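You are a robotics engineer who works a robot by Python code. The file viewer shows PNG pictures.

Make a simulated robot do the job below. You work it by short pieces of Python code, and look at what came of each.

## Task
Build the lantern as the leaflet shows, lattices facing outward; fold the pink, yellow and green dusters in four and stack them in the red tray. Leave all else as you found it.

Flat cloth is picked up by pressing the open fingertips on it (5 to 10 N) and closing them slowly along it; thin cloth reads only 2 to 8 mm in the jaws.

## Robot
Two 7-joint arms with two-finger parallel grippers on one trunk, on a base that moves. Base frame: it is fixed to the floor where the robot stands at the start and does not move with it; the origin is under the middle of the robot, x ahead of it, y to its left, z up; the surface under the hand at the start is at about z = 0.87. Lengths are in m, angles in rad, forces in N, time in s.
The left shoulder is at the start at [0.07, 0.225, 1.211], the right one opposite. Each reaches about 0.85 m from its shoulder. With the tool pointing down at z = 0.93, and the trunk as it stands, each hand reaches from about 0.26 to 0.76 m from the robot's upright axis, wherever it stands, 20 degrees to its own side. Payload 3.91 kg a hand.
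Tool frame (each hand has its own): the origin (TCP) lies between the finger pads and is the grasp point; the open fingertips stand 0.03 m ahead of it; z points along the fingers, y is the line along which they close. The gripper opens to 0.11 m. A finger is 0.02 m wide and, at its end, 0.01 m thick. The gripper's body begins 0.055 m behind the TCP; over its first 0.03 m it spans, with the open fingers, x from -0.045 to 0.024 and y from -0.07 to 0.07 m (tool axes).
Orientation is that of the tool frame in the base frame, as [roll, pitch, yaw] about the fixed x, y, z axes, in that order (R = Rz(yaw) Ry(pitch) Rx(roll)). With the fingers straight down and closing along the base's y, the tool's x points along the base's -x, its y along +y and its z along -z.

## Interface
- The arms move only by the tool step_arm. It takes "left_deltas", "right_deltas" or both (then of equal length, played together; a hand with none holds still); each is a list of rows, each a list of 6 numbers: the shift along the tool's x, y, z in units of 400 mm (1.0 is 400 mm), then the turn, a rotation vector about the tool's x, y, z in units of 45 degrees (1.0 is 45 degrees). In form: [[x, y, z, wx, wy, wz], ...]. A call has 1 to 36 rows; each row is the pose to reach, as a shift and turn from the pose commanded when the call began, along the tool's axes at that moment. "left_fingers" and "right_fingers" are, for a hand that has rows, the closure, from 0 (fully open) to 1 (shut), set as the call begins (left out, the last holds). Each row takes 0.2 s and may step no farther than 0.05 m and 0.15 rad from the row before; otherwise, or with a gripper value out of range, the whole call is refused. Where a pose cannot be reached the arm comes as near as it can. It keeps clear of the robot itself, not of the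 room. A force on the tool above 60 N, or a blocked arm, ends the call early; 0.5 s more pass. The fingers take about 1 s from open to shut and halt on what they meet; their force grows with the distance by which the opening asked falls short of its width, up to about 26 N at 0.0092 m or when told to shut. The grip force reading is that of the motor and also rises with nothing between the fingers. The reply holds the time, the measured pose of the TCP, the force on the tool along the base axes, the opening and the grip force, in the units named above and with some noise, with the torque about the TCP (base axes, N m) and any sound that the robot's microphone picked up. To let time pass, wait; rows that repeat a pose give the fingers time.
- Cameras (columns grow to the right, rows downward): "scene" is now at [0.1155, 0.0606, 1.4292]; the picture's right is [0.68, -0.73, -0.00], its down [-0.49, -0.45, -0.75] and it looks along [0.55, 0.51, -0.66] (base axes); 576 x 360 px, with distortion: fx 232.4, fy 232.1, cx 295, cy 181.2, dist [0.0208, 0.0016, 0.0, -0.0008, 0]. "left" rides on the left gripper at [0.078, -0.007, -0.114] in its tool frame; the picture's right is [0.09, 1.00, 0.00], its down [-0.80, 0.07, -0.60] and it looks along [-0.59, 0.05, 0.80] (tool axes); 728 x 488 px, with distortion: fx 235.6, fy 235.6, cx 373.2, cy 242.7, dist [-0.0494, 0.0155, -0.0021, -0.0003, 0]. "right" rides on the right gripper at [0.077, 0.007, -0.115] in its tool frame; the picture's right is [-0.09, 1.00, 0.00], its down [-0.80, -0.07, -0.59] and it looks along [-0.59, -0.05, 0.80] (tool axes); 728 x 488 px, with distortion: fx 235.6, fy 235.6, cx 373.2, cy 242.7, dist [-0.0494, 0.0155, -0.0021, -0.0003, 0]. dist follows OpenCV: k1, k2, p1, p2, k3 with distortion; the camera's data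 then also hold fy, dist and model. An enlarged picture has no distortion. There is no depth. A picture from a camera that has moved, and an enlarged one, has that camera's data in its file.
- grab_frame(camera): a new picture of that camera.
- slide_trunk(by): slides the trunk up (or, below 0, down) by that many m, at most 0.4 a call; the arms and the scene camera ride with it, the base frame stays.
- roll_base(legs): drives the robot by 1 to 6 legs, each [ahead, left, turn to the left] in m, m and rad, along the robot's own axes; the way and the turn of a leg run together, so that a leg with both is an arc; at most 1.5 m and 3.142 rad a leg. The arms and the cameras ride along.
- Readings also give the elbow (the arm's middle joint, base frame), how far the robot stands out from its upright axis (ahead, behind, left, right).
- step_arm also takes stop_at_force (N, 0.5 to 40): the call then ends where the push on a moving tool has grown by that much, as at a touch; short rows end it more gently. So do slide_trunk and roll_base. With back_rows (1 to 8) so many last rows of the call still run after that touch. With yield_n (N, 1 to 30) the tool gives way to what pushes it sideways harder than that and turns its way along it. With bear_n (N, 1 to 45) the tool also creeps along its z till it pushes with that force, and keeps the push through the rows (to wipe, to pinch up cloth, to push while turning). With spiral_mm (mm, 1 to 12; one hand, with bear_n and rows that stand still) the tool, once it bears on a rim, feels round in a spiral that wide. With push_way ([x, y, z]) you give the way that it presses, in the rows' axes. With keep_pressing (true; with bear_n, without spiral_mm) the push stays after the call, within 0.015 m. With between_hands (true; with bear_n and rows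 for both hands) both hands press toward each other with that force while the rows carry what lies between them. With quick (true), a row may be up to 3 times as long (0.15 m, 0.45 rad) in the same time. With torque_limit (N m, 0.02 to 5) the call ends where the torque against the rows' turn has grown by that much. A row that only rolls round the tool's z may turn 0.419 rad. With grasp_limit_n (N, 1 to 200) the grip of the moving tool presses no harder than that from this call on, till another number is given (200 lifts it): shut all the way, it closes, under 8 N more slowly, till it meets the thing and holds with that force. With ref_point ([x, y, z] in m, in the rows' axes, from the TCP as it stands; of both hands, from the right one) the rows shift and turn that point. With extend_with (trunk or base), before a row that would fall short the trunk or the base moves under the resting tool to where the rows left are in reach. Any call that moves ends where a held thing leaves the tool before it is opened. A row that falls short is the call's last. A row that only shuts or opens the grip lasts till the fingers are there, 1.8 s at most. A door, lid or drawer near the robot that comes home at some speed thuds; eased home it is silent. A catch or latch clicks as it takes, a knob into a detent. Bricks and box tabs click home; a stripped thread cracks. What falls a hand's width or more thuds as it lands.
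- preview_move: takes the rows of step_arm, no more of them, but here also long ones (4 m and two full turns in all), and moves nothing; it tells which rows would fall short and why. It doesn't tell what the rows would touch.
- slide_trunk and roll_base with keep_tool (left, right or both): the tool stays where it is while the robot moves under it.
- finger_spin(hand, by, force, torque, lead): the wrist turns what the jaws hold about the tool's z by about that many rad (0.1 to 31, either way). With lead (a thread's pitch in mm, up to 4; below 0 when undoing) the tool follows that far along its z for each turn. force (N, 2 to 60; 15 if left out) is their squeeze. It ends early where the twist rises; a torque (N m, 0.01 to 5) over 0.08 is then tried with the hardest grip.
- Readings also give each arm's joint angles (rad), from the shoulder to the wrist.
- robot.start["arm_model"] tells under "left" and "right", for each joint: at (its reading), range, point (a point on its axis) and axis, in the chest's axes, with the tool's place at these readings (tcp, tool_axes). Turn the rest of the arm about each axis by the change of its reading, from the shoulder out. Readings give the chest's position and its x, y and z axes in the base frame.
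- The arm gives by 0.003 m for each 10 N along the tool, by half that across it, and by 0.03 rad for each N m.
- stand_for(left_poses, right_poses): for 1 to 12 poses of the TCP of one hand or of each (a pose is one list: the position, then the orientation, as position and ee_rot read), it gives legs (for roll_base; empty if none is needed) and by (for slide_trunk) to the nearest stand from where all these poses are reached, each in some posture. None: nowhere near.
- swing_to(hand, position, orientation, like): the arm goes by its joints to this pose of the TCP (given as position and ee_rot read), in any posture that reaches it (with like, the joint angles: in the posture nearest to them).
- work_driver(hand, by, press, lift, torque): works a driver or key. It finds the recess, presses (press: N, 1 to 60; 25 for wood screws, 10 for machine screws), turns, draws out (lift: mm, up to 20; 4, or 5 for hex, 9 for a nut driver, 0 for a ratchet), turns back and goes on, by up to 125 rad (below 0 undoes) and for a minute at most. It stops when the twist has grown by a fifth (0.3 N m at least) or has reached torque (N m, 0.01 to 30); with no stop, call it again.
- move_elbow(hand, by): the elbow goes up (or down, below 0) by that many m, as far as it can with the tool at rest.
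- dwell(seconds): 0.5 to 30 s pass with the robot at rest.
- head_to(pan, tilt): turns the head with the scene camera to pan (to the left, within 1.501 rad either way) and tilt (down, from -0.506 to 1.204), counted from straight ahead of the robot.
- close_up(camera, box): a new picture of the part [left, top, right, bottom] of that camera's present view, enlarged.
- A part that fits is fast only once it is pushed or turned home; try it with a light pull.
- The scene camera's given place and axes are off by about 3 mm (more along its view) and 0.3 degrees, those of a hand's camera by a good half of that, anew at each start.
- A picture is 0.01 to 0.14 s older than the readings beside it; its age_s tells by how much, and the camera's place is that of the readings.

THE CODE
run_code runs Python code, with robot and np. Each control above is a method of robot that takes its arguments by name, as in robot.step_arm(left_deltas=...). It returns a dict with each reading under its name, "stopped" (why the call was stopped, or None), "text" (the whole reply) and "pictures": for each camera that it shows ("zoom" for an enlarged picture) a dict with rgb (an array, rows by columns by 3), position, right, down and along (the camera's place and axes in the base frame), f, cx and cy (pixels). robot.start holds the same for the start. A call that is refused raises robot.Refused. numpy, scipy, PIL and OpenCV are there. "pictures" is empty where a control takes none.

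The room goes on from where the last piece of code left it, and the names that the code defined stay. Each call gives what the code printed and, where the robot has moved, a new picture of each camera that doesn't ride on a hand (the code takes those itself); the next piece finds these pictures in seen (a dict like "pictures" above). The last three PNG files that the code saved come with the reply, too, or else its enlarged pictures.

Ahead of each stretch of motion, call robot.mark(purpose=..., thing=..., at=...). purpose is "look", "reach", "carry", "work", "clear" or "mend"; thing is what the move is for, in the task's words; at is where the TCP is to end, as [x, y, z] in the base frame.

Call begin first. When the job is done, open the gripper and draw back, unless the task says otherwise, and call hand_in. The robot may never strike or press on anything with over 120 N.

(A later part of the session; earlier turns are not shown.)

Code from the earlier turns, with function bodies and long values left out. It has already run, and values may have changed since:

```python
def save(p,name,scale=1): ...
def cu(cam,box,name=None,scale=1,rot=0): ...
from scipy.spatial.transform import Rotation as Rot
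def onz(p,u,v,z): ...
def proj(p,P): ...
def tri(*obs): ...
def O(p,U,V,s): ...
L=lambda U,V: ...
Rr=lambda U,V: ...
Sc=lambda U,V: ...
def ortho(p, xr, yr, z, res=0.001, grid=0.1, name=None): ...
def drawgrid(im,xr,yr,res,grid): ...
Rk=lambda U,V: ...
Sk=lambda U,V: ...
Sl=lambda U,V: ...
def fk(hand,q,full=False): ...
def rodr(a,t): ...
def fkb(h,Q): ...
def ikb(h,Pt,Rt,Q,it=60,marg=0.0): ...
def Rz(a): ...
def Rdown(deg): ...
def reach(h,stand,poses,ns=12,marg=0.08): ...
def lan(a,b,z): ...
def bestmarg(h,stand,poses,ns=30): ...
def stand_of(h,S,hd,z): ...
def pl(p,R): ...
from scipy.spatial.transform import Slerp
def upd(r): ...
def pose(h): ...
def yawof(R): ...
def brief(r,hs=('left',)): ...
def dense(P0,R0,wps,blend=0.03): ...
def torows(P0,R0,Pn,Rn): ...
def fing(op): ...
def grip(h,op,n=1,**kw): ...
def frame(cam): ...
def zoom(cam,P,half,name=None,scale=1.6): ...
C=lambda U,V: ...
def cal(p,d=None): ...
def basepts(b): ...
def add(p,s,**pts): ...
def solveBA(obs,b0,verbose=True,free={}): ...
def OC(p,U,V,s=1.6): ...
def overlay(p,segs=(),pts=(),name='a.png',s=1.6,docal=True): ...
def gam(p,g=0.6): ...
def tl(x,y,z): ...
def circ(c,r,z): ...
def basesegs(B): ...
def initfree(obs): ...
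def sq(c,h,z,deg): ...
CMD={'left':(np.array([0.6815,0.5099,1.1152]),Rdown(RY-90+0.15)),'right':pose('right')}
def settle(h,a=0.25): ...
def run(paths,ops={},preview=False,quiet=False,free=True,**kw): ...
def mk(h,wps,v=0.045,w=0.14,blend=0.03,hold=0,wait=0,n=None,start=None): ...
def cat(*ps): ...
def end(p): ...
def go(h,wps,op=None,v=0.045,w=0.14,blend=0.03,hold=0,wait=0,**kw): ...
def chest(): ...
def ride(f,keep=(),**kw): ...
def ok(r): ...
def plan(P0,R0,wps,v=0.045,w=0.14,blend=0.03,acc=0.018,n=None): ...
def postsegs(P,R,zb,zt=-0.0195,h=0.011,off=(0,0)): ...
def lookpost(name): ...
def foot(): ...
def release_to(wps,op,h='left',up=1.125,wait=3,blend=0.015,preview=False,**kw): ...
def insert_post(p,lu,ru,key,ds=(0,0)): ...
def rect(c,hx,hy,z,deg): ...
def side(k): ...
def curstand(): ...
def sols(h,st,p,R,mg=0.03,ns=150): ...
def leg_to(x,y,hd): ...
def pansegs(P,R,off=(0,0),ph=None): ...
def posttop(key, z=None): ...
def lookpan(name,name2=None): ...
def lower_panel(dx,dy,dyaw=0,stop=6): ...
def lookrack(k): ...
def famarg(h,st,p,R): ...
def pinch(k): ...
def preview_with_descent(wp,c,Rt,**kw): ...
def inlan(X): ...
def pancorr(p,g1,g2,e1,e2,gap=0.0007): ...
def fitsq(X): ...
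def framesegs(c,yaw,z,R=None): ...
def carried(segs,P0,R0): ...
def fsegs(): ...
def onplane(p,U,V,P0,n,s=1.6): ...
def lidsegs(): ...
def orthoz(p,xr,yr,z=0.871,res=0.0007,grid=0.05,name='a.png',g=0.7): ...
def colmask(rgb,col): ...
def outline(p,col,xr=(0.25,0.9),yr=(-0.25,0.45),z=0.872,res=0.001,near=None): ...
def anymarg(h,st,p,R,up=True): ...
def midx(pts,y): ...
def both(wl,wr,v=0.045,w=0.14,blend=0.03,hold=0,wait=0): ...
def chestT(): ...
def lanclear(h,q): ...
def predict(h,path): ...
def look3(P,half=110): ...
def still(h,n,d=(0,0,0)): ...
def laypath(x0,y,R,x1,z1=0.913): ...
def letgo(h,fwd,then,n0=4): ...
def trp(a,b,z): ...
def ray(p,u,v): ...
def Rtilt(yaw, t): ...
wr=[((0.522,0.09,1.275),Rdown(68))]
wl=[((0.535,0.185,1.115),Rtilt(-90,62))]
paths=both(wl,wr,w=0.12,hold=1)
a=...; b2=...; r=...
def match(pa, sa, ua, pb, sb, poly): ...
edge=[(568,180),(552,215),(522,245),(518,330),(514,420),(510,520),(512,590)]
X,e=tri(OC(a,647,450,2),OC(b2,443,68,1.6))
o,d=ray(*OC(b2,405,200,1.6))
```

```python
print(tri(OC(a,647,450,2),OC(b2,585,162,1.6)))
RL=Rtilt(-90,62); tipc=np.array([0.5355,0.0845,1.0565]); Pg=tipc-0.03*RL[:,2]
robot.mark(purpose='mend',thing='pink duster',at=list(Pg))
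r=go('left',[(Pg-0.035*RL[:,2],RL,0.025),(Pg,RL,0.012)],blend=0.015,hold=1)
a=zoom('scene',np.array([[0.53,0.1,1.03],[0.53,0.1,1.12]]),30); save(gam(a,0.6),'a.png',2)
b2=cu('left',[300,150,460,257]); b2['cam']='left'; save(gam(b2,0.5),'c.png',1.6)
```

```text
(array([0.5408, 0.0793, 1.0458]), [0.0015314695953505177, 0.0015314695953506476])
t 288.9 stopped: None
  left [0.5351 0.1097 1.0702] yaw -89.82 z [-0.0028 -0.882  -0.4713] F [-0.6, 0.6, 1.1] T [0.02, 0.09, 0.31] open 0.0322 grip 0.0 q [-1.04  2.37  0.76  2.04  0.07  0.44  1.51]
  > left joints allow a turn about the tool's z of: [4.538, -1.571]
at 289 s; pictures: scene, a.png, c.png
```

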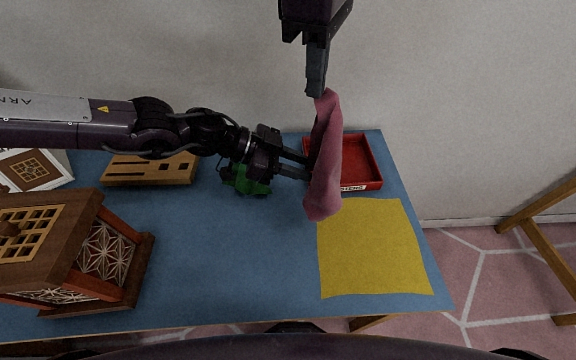

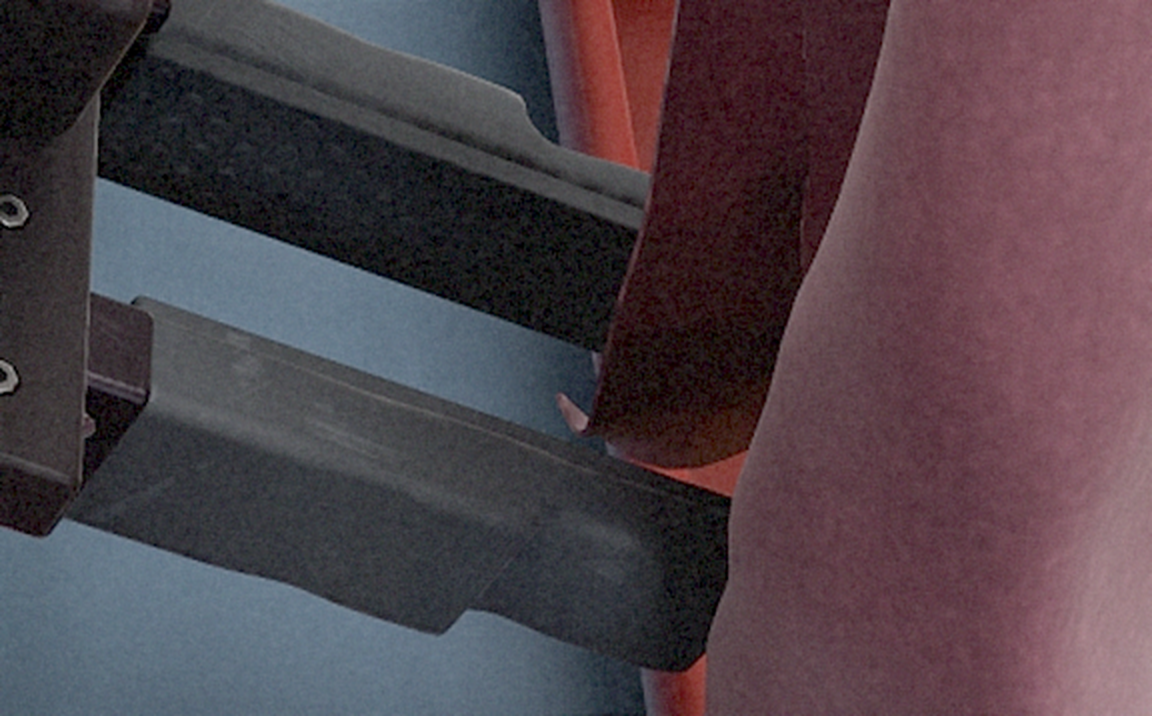

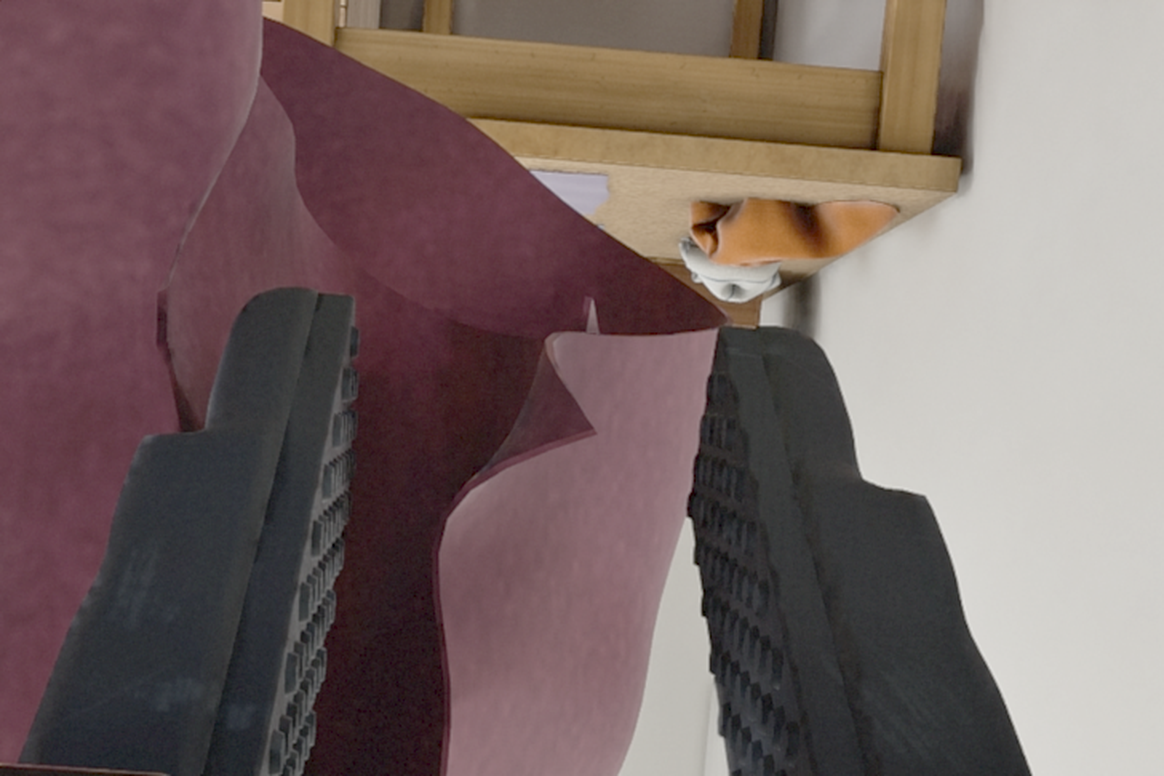

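```python
r=grip('left',0.0,n=2,grasp_limit_n=14)
a=zoom('scene',np.array([[0.53,0.1,1.03],[0.53,0.1,1.12]]),30); save(gam(a,0.6),'a.png',2)
b2=cu('left',[300,150,460,257]); b2['cam']='left'; save(gam(b2,0.5),'c.png',1.6)
```

```text
t 291.8 stopped: None
  left [0.5347 0.11   1.0701] yaw -90.79 z [ 0.0014 -0.8853 -0.4651] F [0.7, 0.7, 1.5] T [-0.08, 0.25, -0.01] open 0.0017 grip 13.1 q [-1.04  2.37  0.75  2.04  0.07  0.43  1.5 ]
  > left joints allow a turn about the tool's z of: [4.538, -1.571]
at 292 s; pictures: scene, a.png, c.png
```

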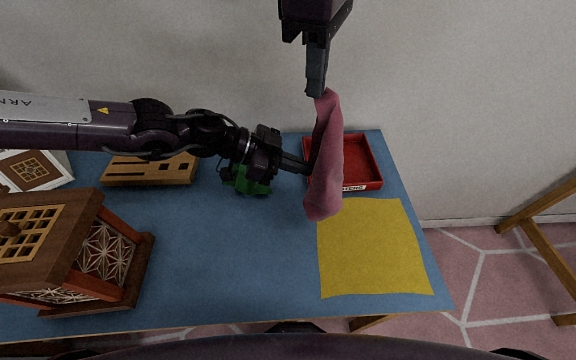

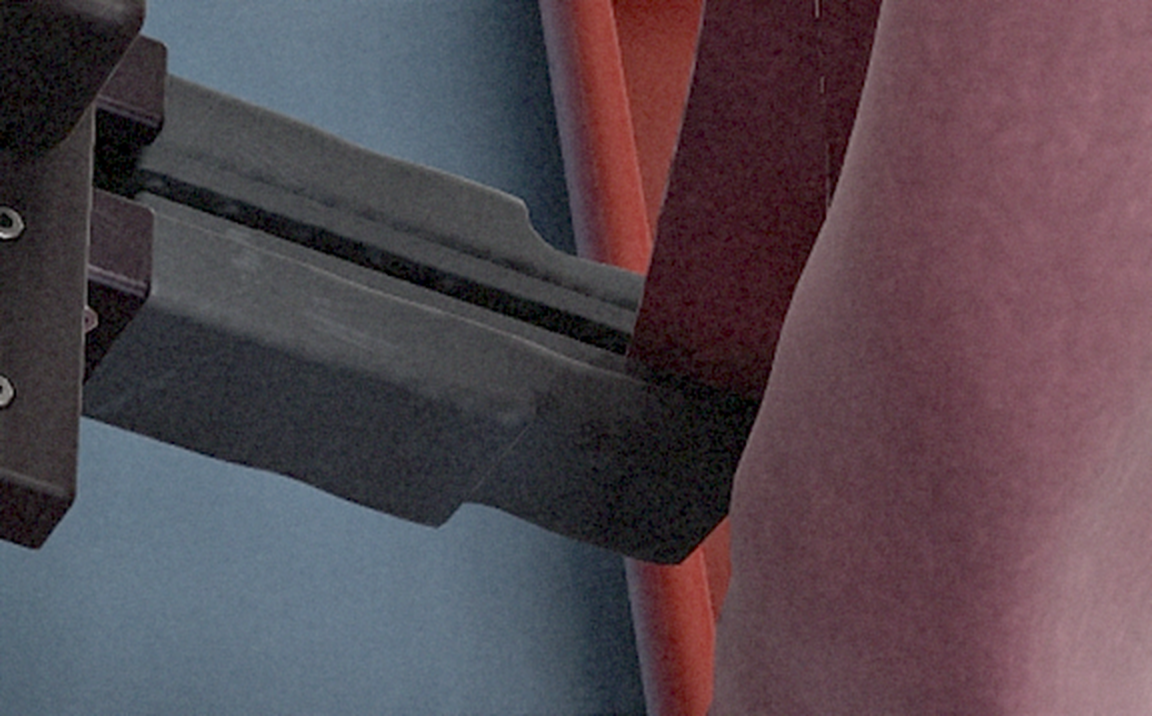

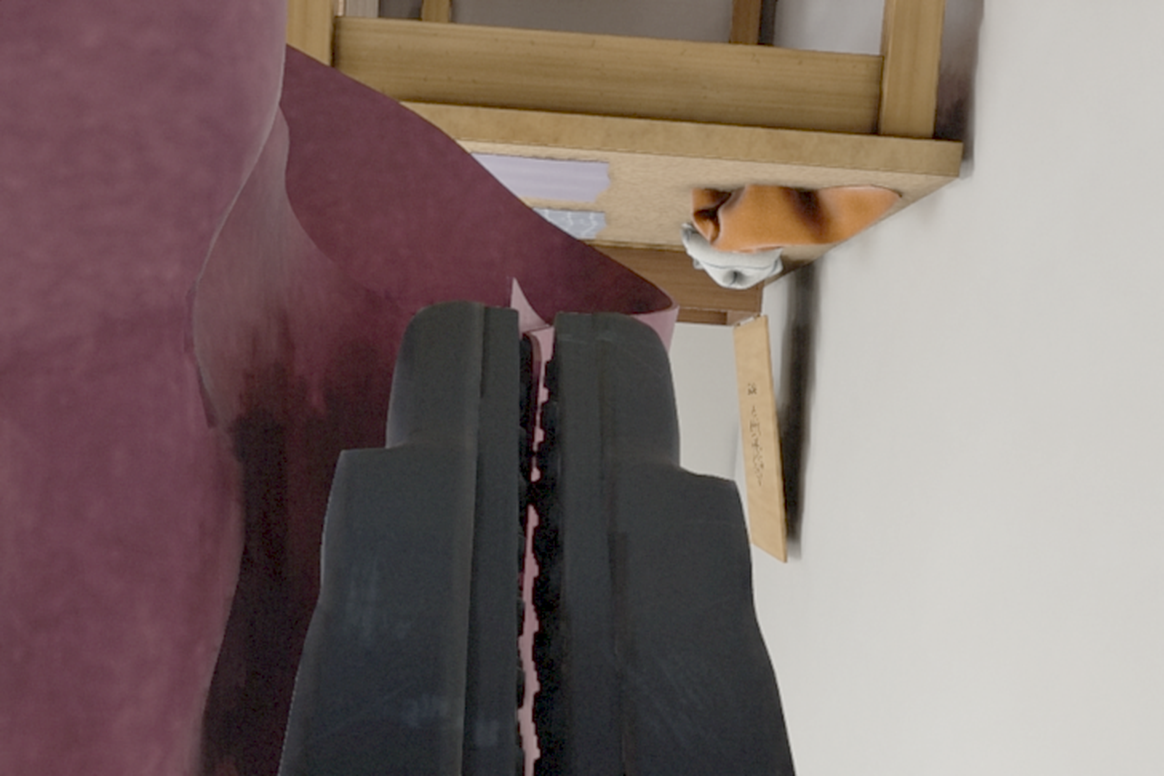

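```python
def tip(h): P,R=CMD[h]; return P+0.03*R[:,2]
tl0,tr0=tip('left'),tip('right'); m0=(tl0+tr0)/2; D0=np.linalg.norm(tl0-tr0); print(tl0,tr0,D0)
m1=np.array([0.45,0.212,1.135]); D1=0.196
wl=[];wr=[]
for t in np.linspace(0,1,9)[1:]:
    th=np.radians(91.5)*(1-t); m=m0+(m1-m0)*t; D=D0+(D1-D0)*t**3
    u=np.array([(1-t)*0.065,np.cos(th),-np.sin(th)]); u/=np.linalg.norm(u)
    Rl=Rtilt(-90,62*(1-t)); Rr=Rdown(68+22*t)
    wl.append((m+u*D/2-0.03*Rl[:,2],Rl)); wr.append((m-u*D/2-0.03*Rr[:,2],Rr))
def sync(wl,wr,n,hold=0):
    # both hands pass their k-th waypoints together; eased in and out
    s=np.linspace(0,1,n+1)[1:]; s=0.5*s+0.5*(3*s**2-2*s**3); out={}
    for h,w in (('left',wl),('right',wr)):
        P=np.array([CMD[h][0]]+[x[0] for x in w]); R=Rot.from_matrix(np.array([CMD[h][1]]+[x[1] for x in w])); k=np.linspace(0,1,len(P))
        Pn=np.stack([np.interp(s,k,P[:,j]) for j in range(3)],1); Rn=Slerp(k,R)(np.clip(s,0,1)).as_matrix()
        out[h]=(np.r_[Pn,np.tile(Pn[-1],(hold,1))],np.r_[Rn,np.tile(Rn[-1],(hold,1,1))])
    return out
paths=sync(wl,wr,15,hold=2)
r=run(paths,preview=True); predict('left',paths['left'])
```

```text
[0.5354 0.0842 1.0564] [0.5221 0.0899 1.2443] 0.18849078468521288
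17 rows: every row is in reach
left predicted q [-0.14  2.54  0.62  2.25 -1.    0.88  1.35] lantern clearance [0.144 0.117 0.12  0.157 0.17  0.11  0.134]
at 292 s; pictures: scene
```

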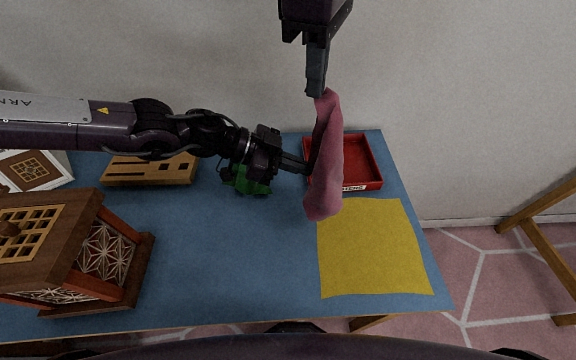

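```python
robot.mark(purpose='mend',thing='pink duster',at=list(wl[-1][0]))
r=run(paths)
a,b,c=look3(np.array([[0.45,0.08,0.87],[0.45,0.34,1.16]]),90)
```

```text
t 295.7 stopped: None
  left [0.4493 0.3088 1.1647] yaw -89.87 z [ 0.0056 -0.004  -1.    ] F [-1.0, -5.9, -1.2] T [-0.17, -0.08, 0.09] open 0.0017 grip 13.3 q [-0.24  2.44  0.77  2.25 -1.16  0.84  1.33]
  right [0.4504 0.1162 1.1635] yaw 89.99 z [ 0.0004  0.01   -0.9999] F [-1.8, 4.8, 2.0] T [0.45, -0.15, -0.05] open 0.002 grip 13.2 q [ 2.57  0.26 -1.94  1.98 -1.05  0.84  1.77]
  > left joints allow a turn about the tool's z of: [4.363, -1.745]
  > right joints allow a turn about the tool's z of: [1.222, -5.061]
at 298 s; pictures: scene, a.png, b.png, c.png
```

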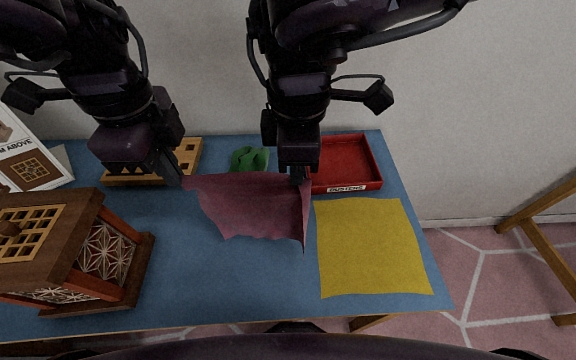

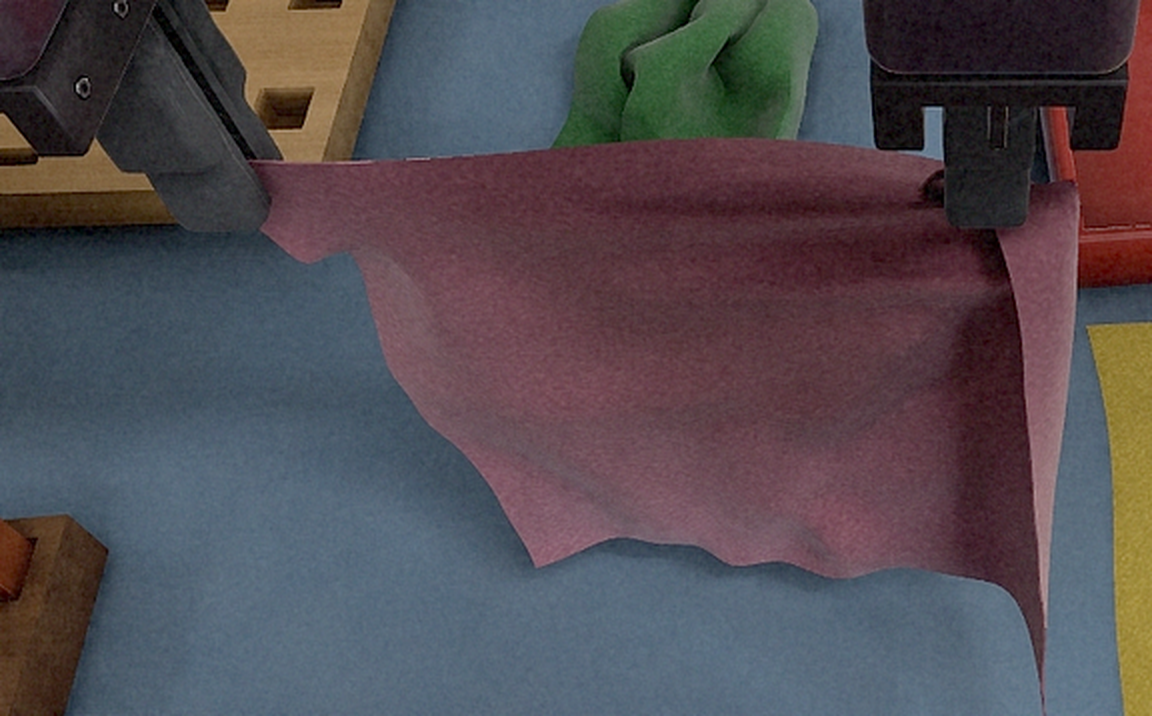

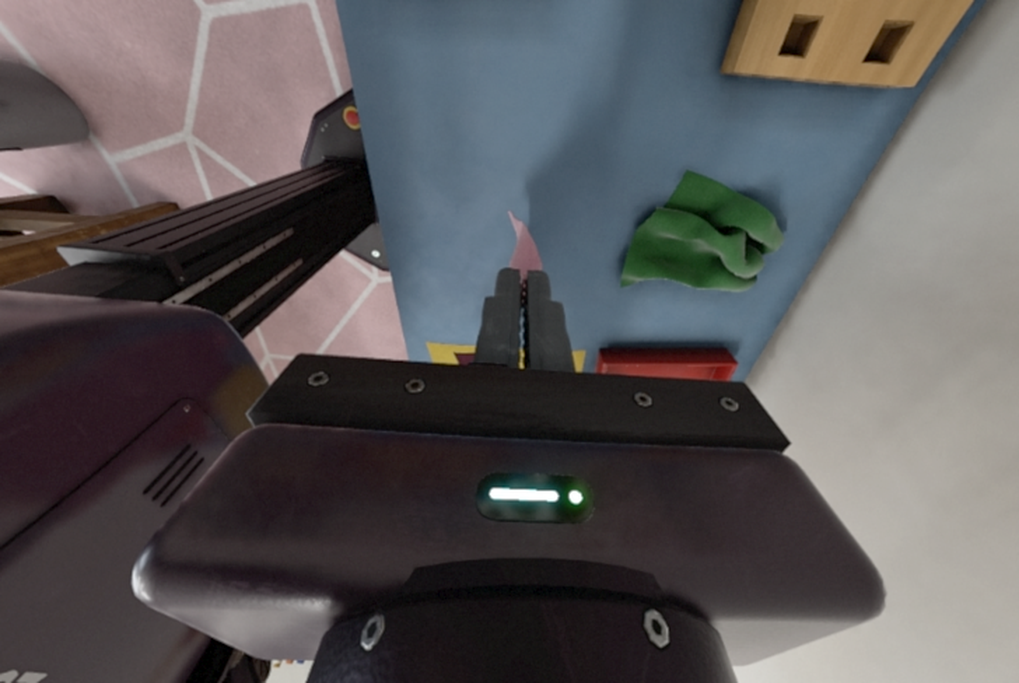

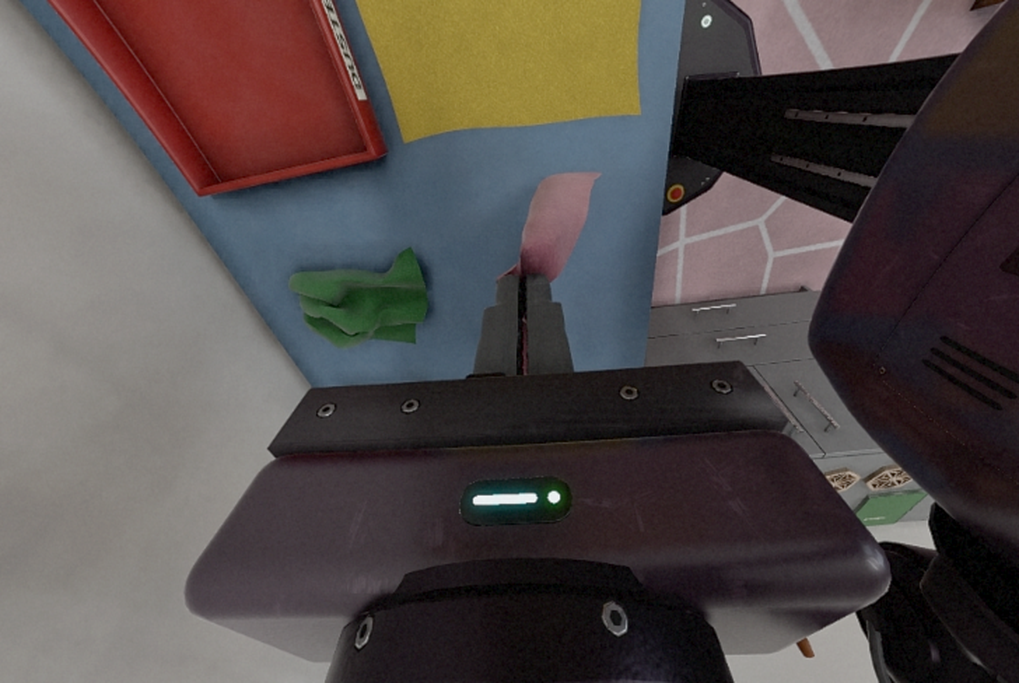

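```python
wl=[((0.43,0.312,1.165),Rdown(-90))]; wr=[((0.43,0.123,1.165),Rdown(175))]
paths=both(wl,wr,w=0.14,hold=1)
paths['right'][0][:,1]=0.123; paths['left'][0][:,1]=np.linspace(0.310,0.312,len(paths['left'][0]))
r=run(paths,preview=True); predict('left',paths['left'])
if ok(r):
    robot.mark(purpose='mend',thing='pink duster',at=[0.43,0.123,1.165])
    r=run(paths)
    a,b,c=look3(np.array([[0.43,0.08,0.87],[0.43,0.34,1.16]]),90)
```

```text
14 rows: every row is in reach
left predicted q [-0.2   2.41  0.77  2.3  -1.18  0.85  1.34] lantern clearance [0.178 0.292 0.252 0.187 0.181 0.185 0.13 ]
t 301.2 stopped: None
  left [0.4297 0.3128 1.1643] yaw -89.87 z [ 0.0066 -0.002  -1.    ] F [0.0, -1.1, 1.5] T [0.17, 0.03, 0.06] open 0.0017 grip 13.2 q [-0.19  2.4   0.78  2.32 -1.18  0.85  1.36]
  right [0.43   0.1224 1.1636] yaw 175.19 z [-0.0023 -0.0034 -1.    ] F [0.5, -1.6, -0.1] T [0.16, 0.16, 0.05] open 0.002 grip 13.3 q [ 2.68  0.22 -1.99  2.04 -0.9   0.89  0.4 ]
  > left joints allow a turn about the tool's z of: [4.363, -1.571]
  > right joints allow a turn about the tool's z of: [2.793, -3.491]
at 302 s; pictures: scene, a.png, b.png, c.png
```

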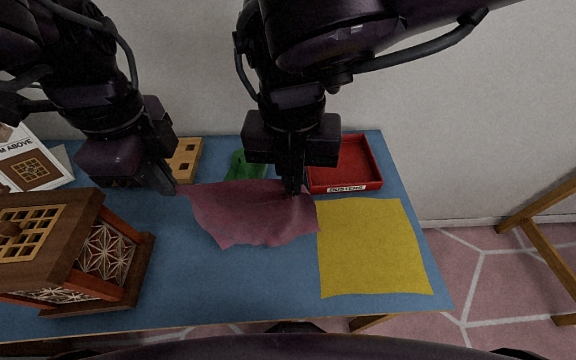

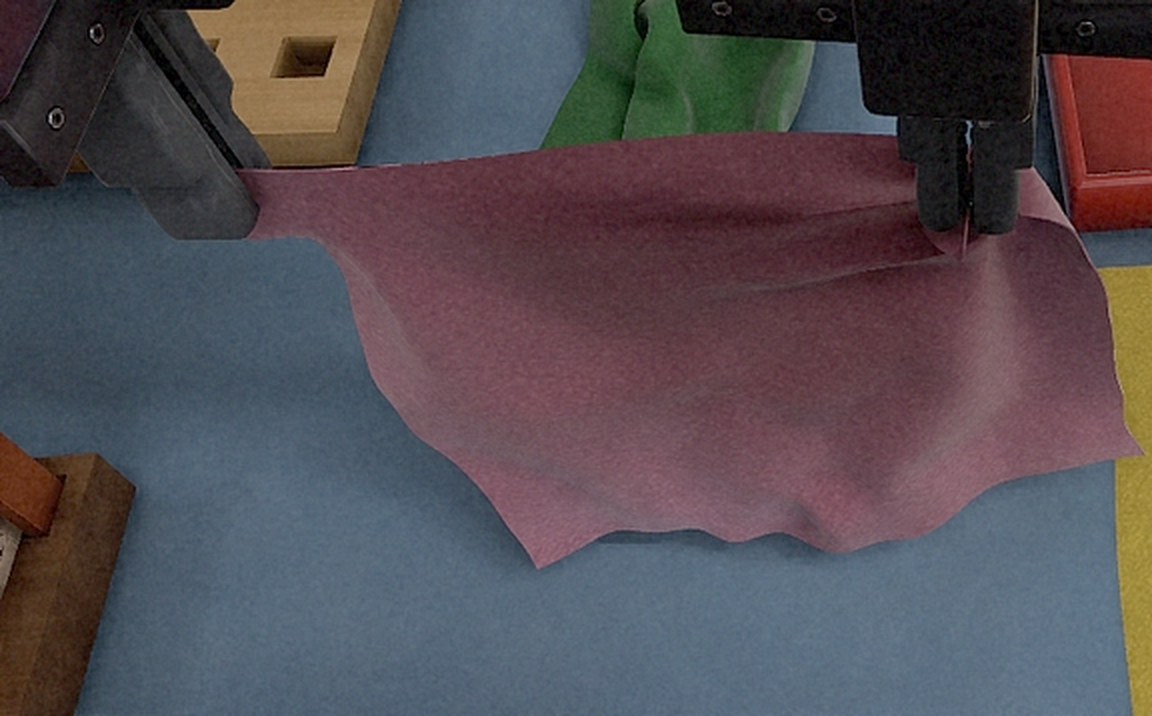

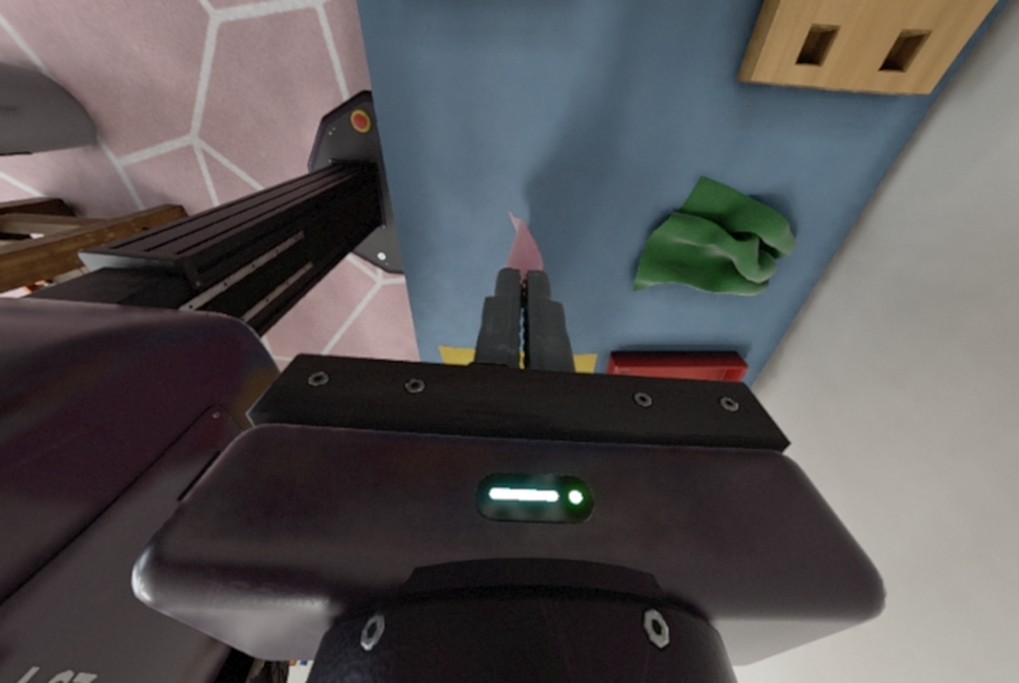

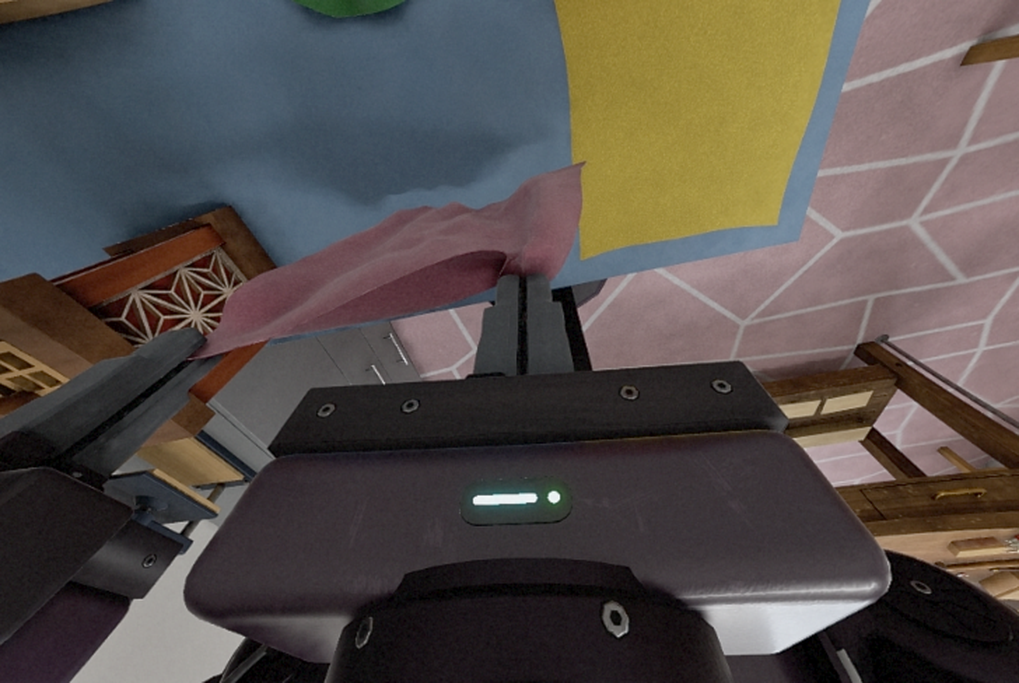

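```python
print(tri(OC(a,538,568,2),OC(b,510,212,1.4)))
print(tri(OC(a,1143,455,2),OC(c,585,162,1.4)))
print(tri(OC(a,835,552,2),OC(c,457,203,1.4)))
print(tri(OC(a,245,170,2),OC(c,190,358,1.4)))
print(tri(OC(a,315,240,2),OC(c,228,295,1.4)))
p=zoom('scene',np.array([[0.43,0.12,1.13]]),35); save(gam(p,0.55),'a.png',2)
p=cu('right',[280,130,440,237]); save(gam(p,0.55),'b.png',1.5)
```

```text
(array([0.4202, 0.2864, 0.9066]), [0.0007156444524749828, 0.0007156444524748613])
(array([0.4502, 0.0586, 0.935 ]), [8.371850013020355e-05, 8.371850013023481e-05])
(array([0.4274, 0.1844, 0.9064]), [0.009474807637319272, 0.009474807637319203])
(array([0.4297, 0.3018, 1.1482]), [0.0013058558667439707, 0.0013058558667439029])
(array([0.4422, 0.307 , 1.0992]), [0.002315011456971134, 0.002315011456971274])
at 302 s; pictures: a.png, b.png
```

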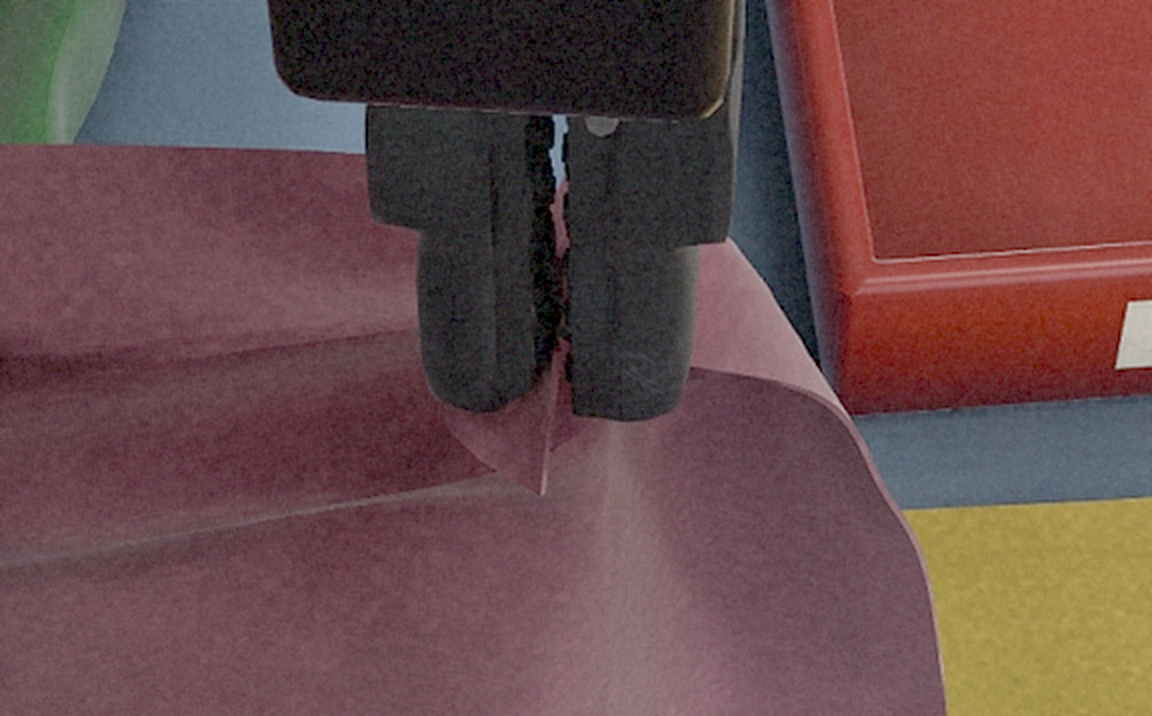

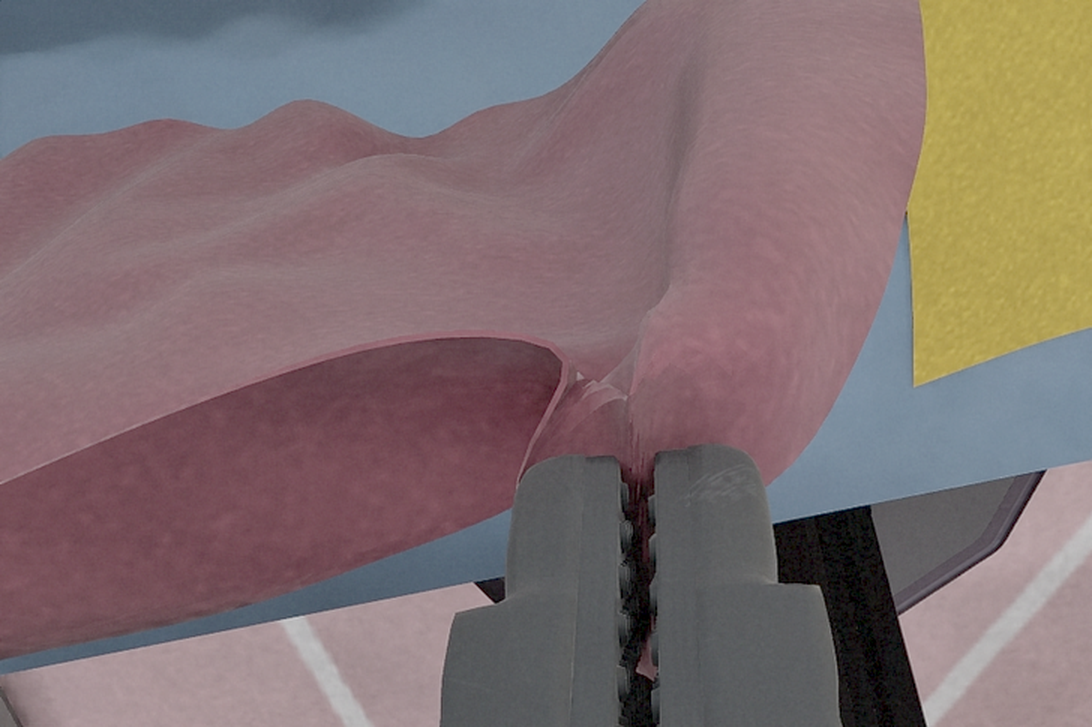

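```python
RL=Rdown(-90); RR=Rdown(175); yl,yr=0.329,0.138
prof=[(0.405,1.118),(0.41,1.095),(0.45,1.077),(0.50,1.045),(0.545,1.005),(0.568,0.988)]   # left fingertips x,z
wl=[((x,yl,z+0.03),RL,0.022) for x,z in prof]
wr=[((x-0.008,yr,z+0.03-0.024),RR,0.022) for x,z in prof]
paths=both(wl,wr,blend=0.02,hold=1)
r=run(paths,preview=True); predict('left',paths['left'])
d=np.linalg.norm(paths['left'][0]-paths['right'][0],axis=1); print(d.round(3))
```

```text
15 rows: every row is in reach
left predicted q [-0.83  2.54  0.71  1.87 -1.04  0.46  1.13] lantern clearance [0.163 0.193 0.155 0.119 0.113 0.093 0.104]
[0.191 0.194 0.193 0.192 0.193 0.193 0.193 0.193 0.192 0.192 0.192 0.193 0.193 0.193 0.193]
at 302 s; pictures: scene
```

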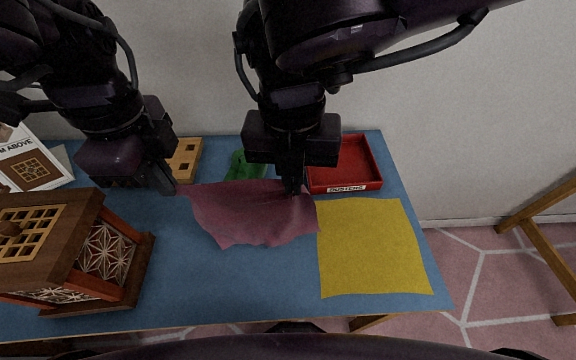

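```python
yr=0.1415
wr=[((x-0.008,yr,z+0.03-0.024),RR,0.022) for x,z in prof]
paths=both(wl,wr,blend=0.02,hold=1)
robot.mark(purpose='work',thing='pink duster',at=list(wl[-1][0]))
r=run(paths)
a,b,c=look3(np.array([[0.40,0.06,0.87],[0.58,0.36,1.0]]),70)
```

```text
t 305.3 stopped: None
  left [0.5674 0.3289 1.0173] yaw -89.87 z [-0.0016 -0.004  -1.    ] F [0.8, -0.7, 0.5] T [0.29, 0.04, 0.07] open 0.0017 grip 12.9 q [-0.84  2.52  0.74  1.89 -1.06  0.44  1.14]
  right [0.5596 0.1409 0.9934] yaw 175.07 z [-0.0023 -0.0034 -1.    ] F [0.1, -1.2, 0.4] T [0.14, 0.14, 0.03] open 0.002 grip 13.4 q [ 2.23 -0.06 -2.31  1.64 -0.75  0.6   0.21]
  > left joints allow a turn about the tool's z of: [4.014, -1.92]
  > right joints allow a turn about the tool's z of: [3.142, -3.316]
at 305 s; pictures: scene, a.png, b.png, c.png
```

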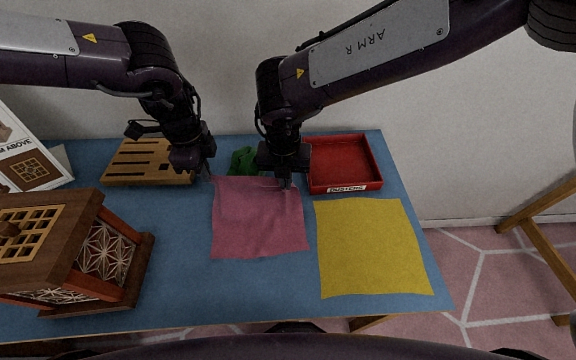

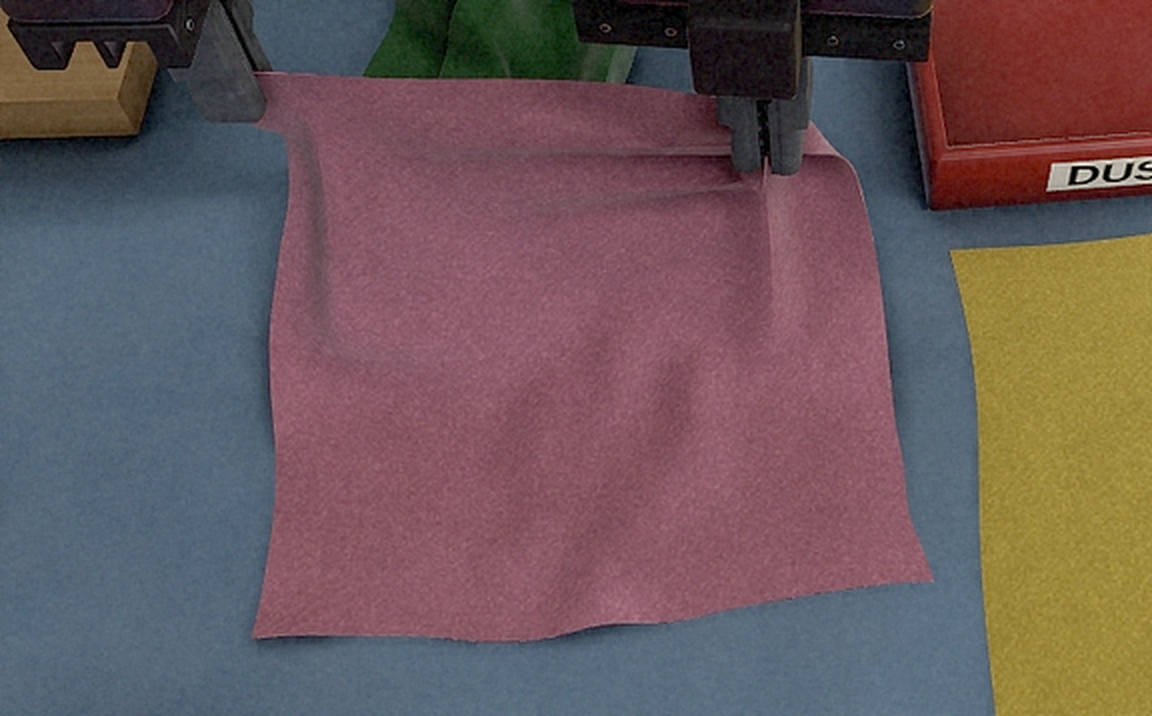

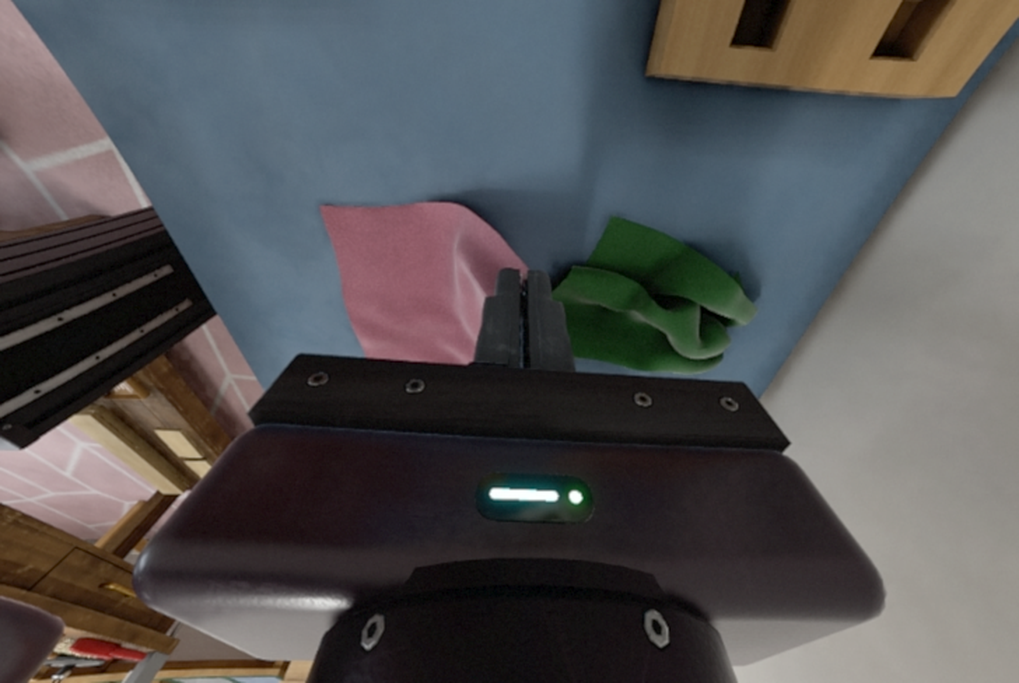

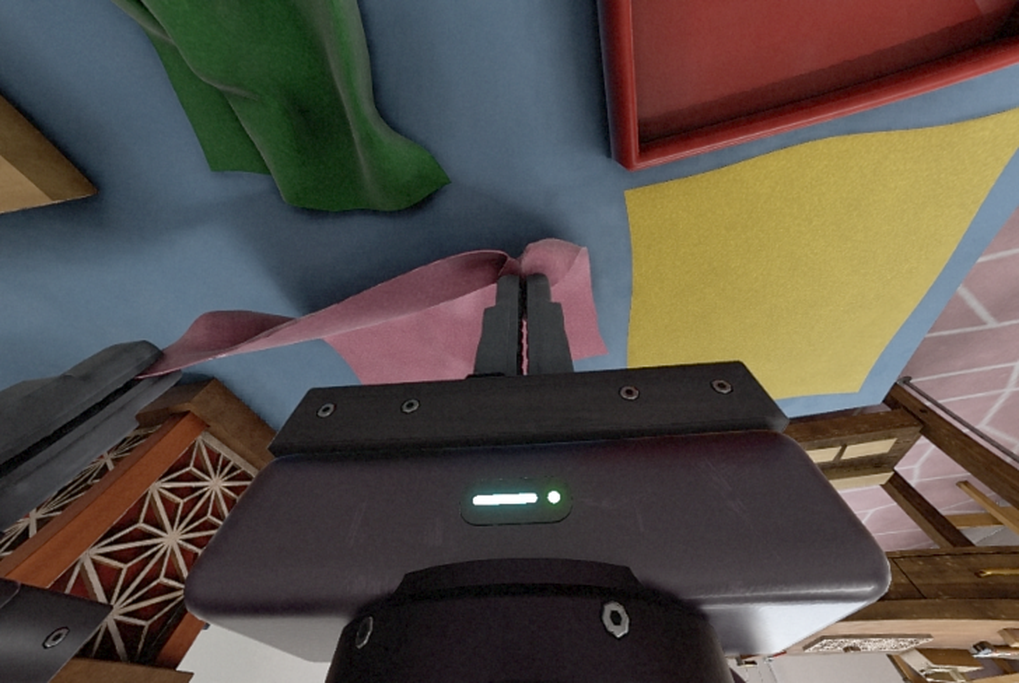

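```python
BL=onz(*OC(a,253,638,2),0.872); BR=onz(*OC(a,934,581,2),0.872); print(BL,BR,np.linalg.norm(BL-BR), onz(*OC(b,320,206,1.4),0.872), onz(*OC(c,607,354,1.4),0.872))
for uv in [(272,500),(273,420),(268,350),(905,490),(893,420),(885,330),(560,635),(750,600)]: print(uv,onz(*OC(a,*uv,2),0.872))
print(tri(OC(a,268,350,2),OC(b,462,205,1.4)))
```

```text
[0.4125 0.3252 0.872 ] [0.431  0.0822 0.872 ] 0.2437098779605674 [0.4125 0.3254 0.872 ] [0.4334 0.0824 0.872 ]
(272, 500) [0.4644 0.3291 0.872 ]
(273, 420) [0.4973 0.3354 0.872 ]
(268, 350) [0.528  0.3437 0.872 ]
(905, 490) [0.4662 0.0914 0.872 ]
(893, 420) [0.4951 0.095  0.872 ]
(885, 330) [0.5348 0.0969 0.872 ]
(560, 635) [0.4126 0.2162 0.872 ]
(750, 600) [0.4246 0.1489 0.872 ]
(array([0.5225, 0.3385, 0.8833]), [0.0009523559145425138, 0.0009523559145426092])
at 305 s; pictures: none, as the robot has not moved
```

```python
tl=[(0.535,0.333,0.978),(0.49,0.329,0.947),(0.443,0.323,0.902),(0.428,0.321,0.886)]
tr=[(0.546,0.131,0.958),(0.509,0.121,0.933),(0.467,0.113,0.898),(0.454,0.1115,0.886)]
up=np.array([0,0,0.03])
wl=[(np.array(p)+up,Rdown(-90+y)) for p,y in zip(tl,(1,3,5,5))]
wr=[(np.array(p)+up,Rdown(y)) for p,y in zip(tr,(183,194,204,206))]
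paths=sync(wl,wr,11,hold=1)
r=run(paths,preview=True); m=predict('left',paths['left'])
if ok(r) and m>0.015:
    robot.mark(purpose='work',thing='pink duster',at=list(wl[-1][0]))
    r=run(paths)
    a,b,c=look3(np.array([[0.40,0.06,0.87],[0.58,0.36,0.9]]),60)
```

```text
12 rows: every row is in reach
left predicted q [-0.98  2.37  0.65  2.32 -0.95  0.    1.44] lantern clearance [0.145 0.11  0.093 0.098 0.107 0.04  0.11 ]
t 308.1 stopped: None
  left [0.4283 0.3193 0.9157] yaw -85.18 z [-0.0008 -0.0091 -1.    ] F [1.3, -6.1, -0.9] T [0.15, -0.04, 0.12] open 0.0017 grip 13.2 q [-0.98  2.37  0.66  2.33 -0.95  0.    1.45]
  right [0.4532 0.1131 0.9157] yaw -153.99 z [-0.0029  0.0059 -1.    ] F [-2.7, 4.4, 1.2] T [0.28, -0.15, 0.1] open 0.002 grip 13.0 q [ 2.12  0.02 -2.29  2.   -0.72  0.24 -0.15]
  > left joints allow a turn about the tool's z of: [4.363, -1.571]
  > right joints allow a turn about the tool's z of: [3.316, -2.094]
at 308 s; pictures: scene, a.png, b.png, c.png
```

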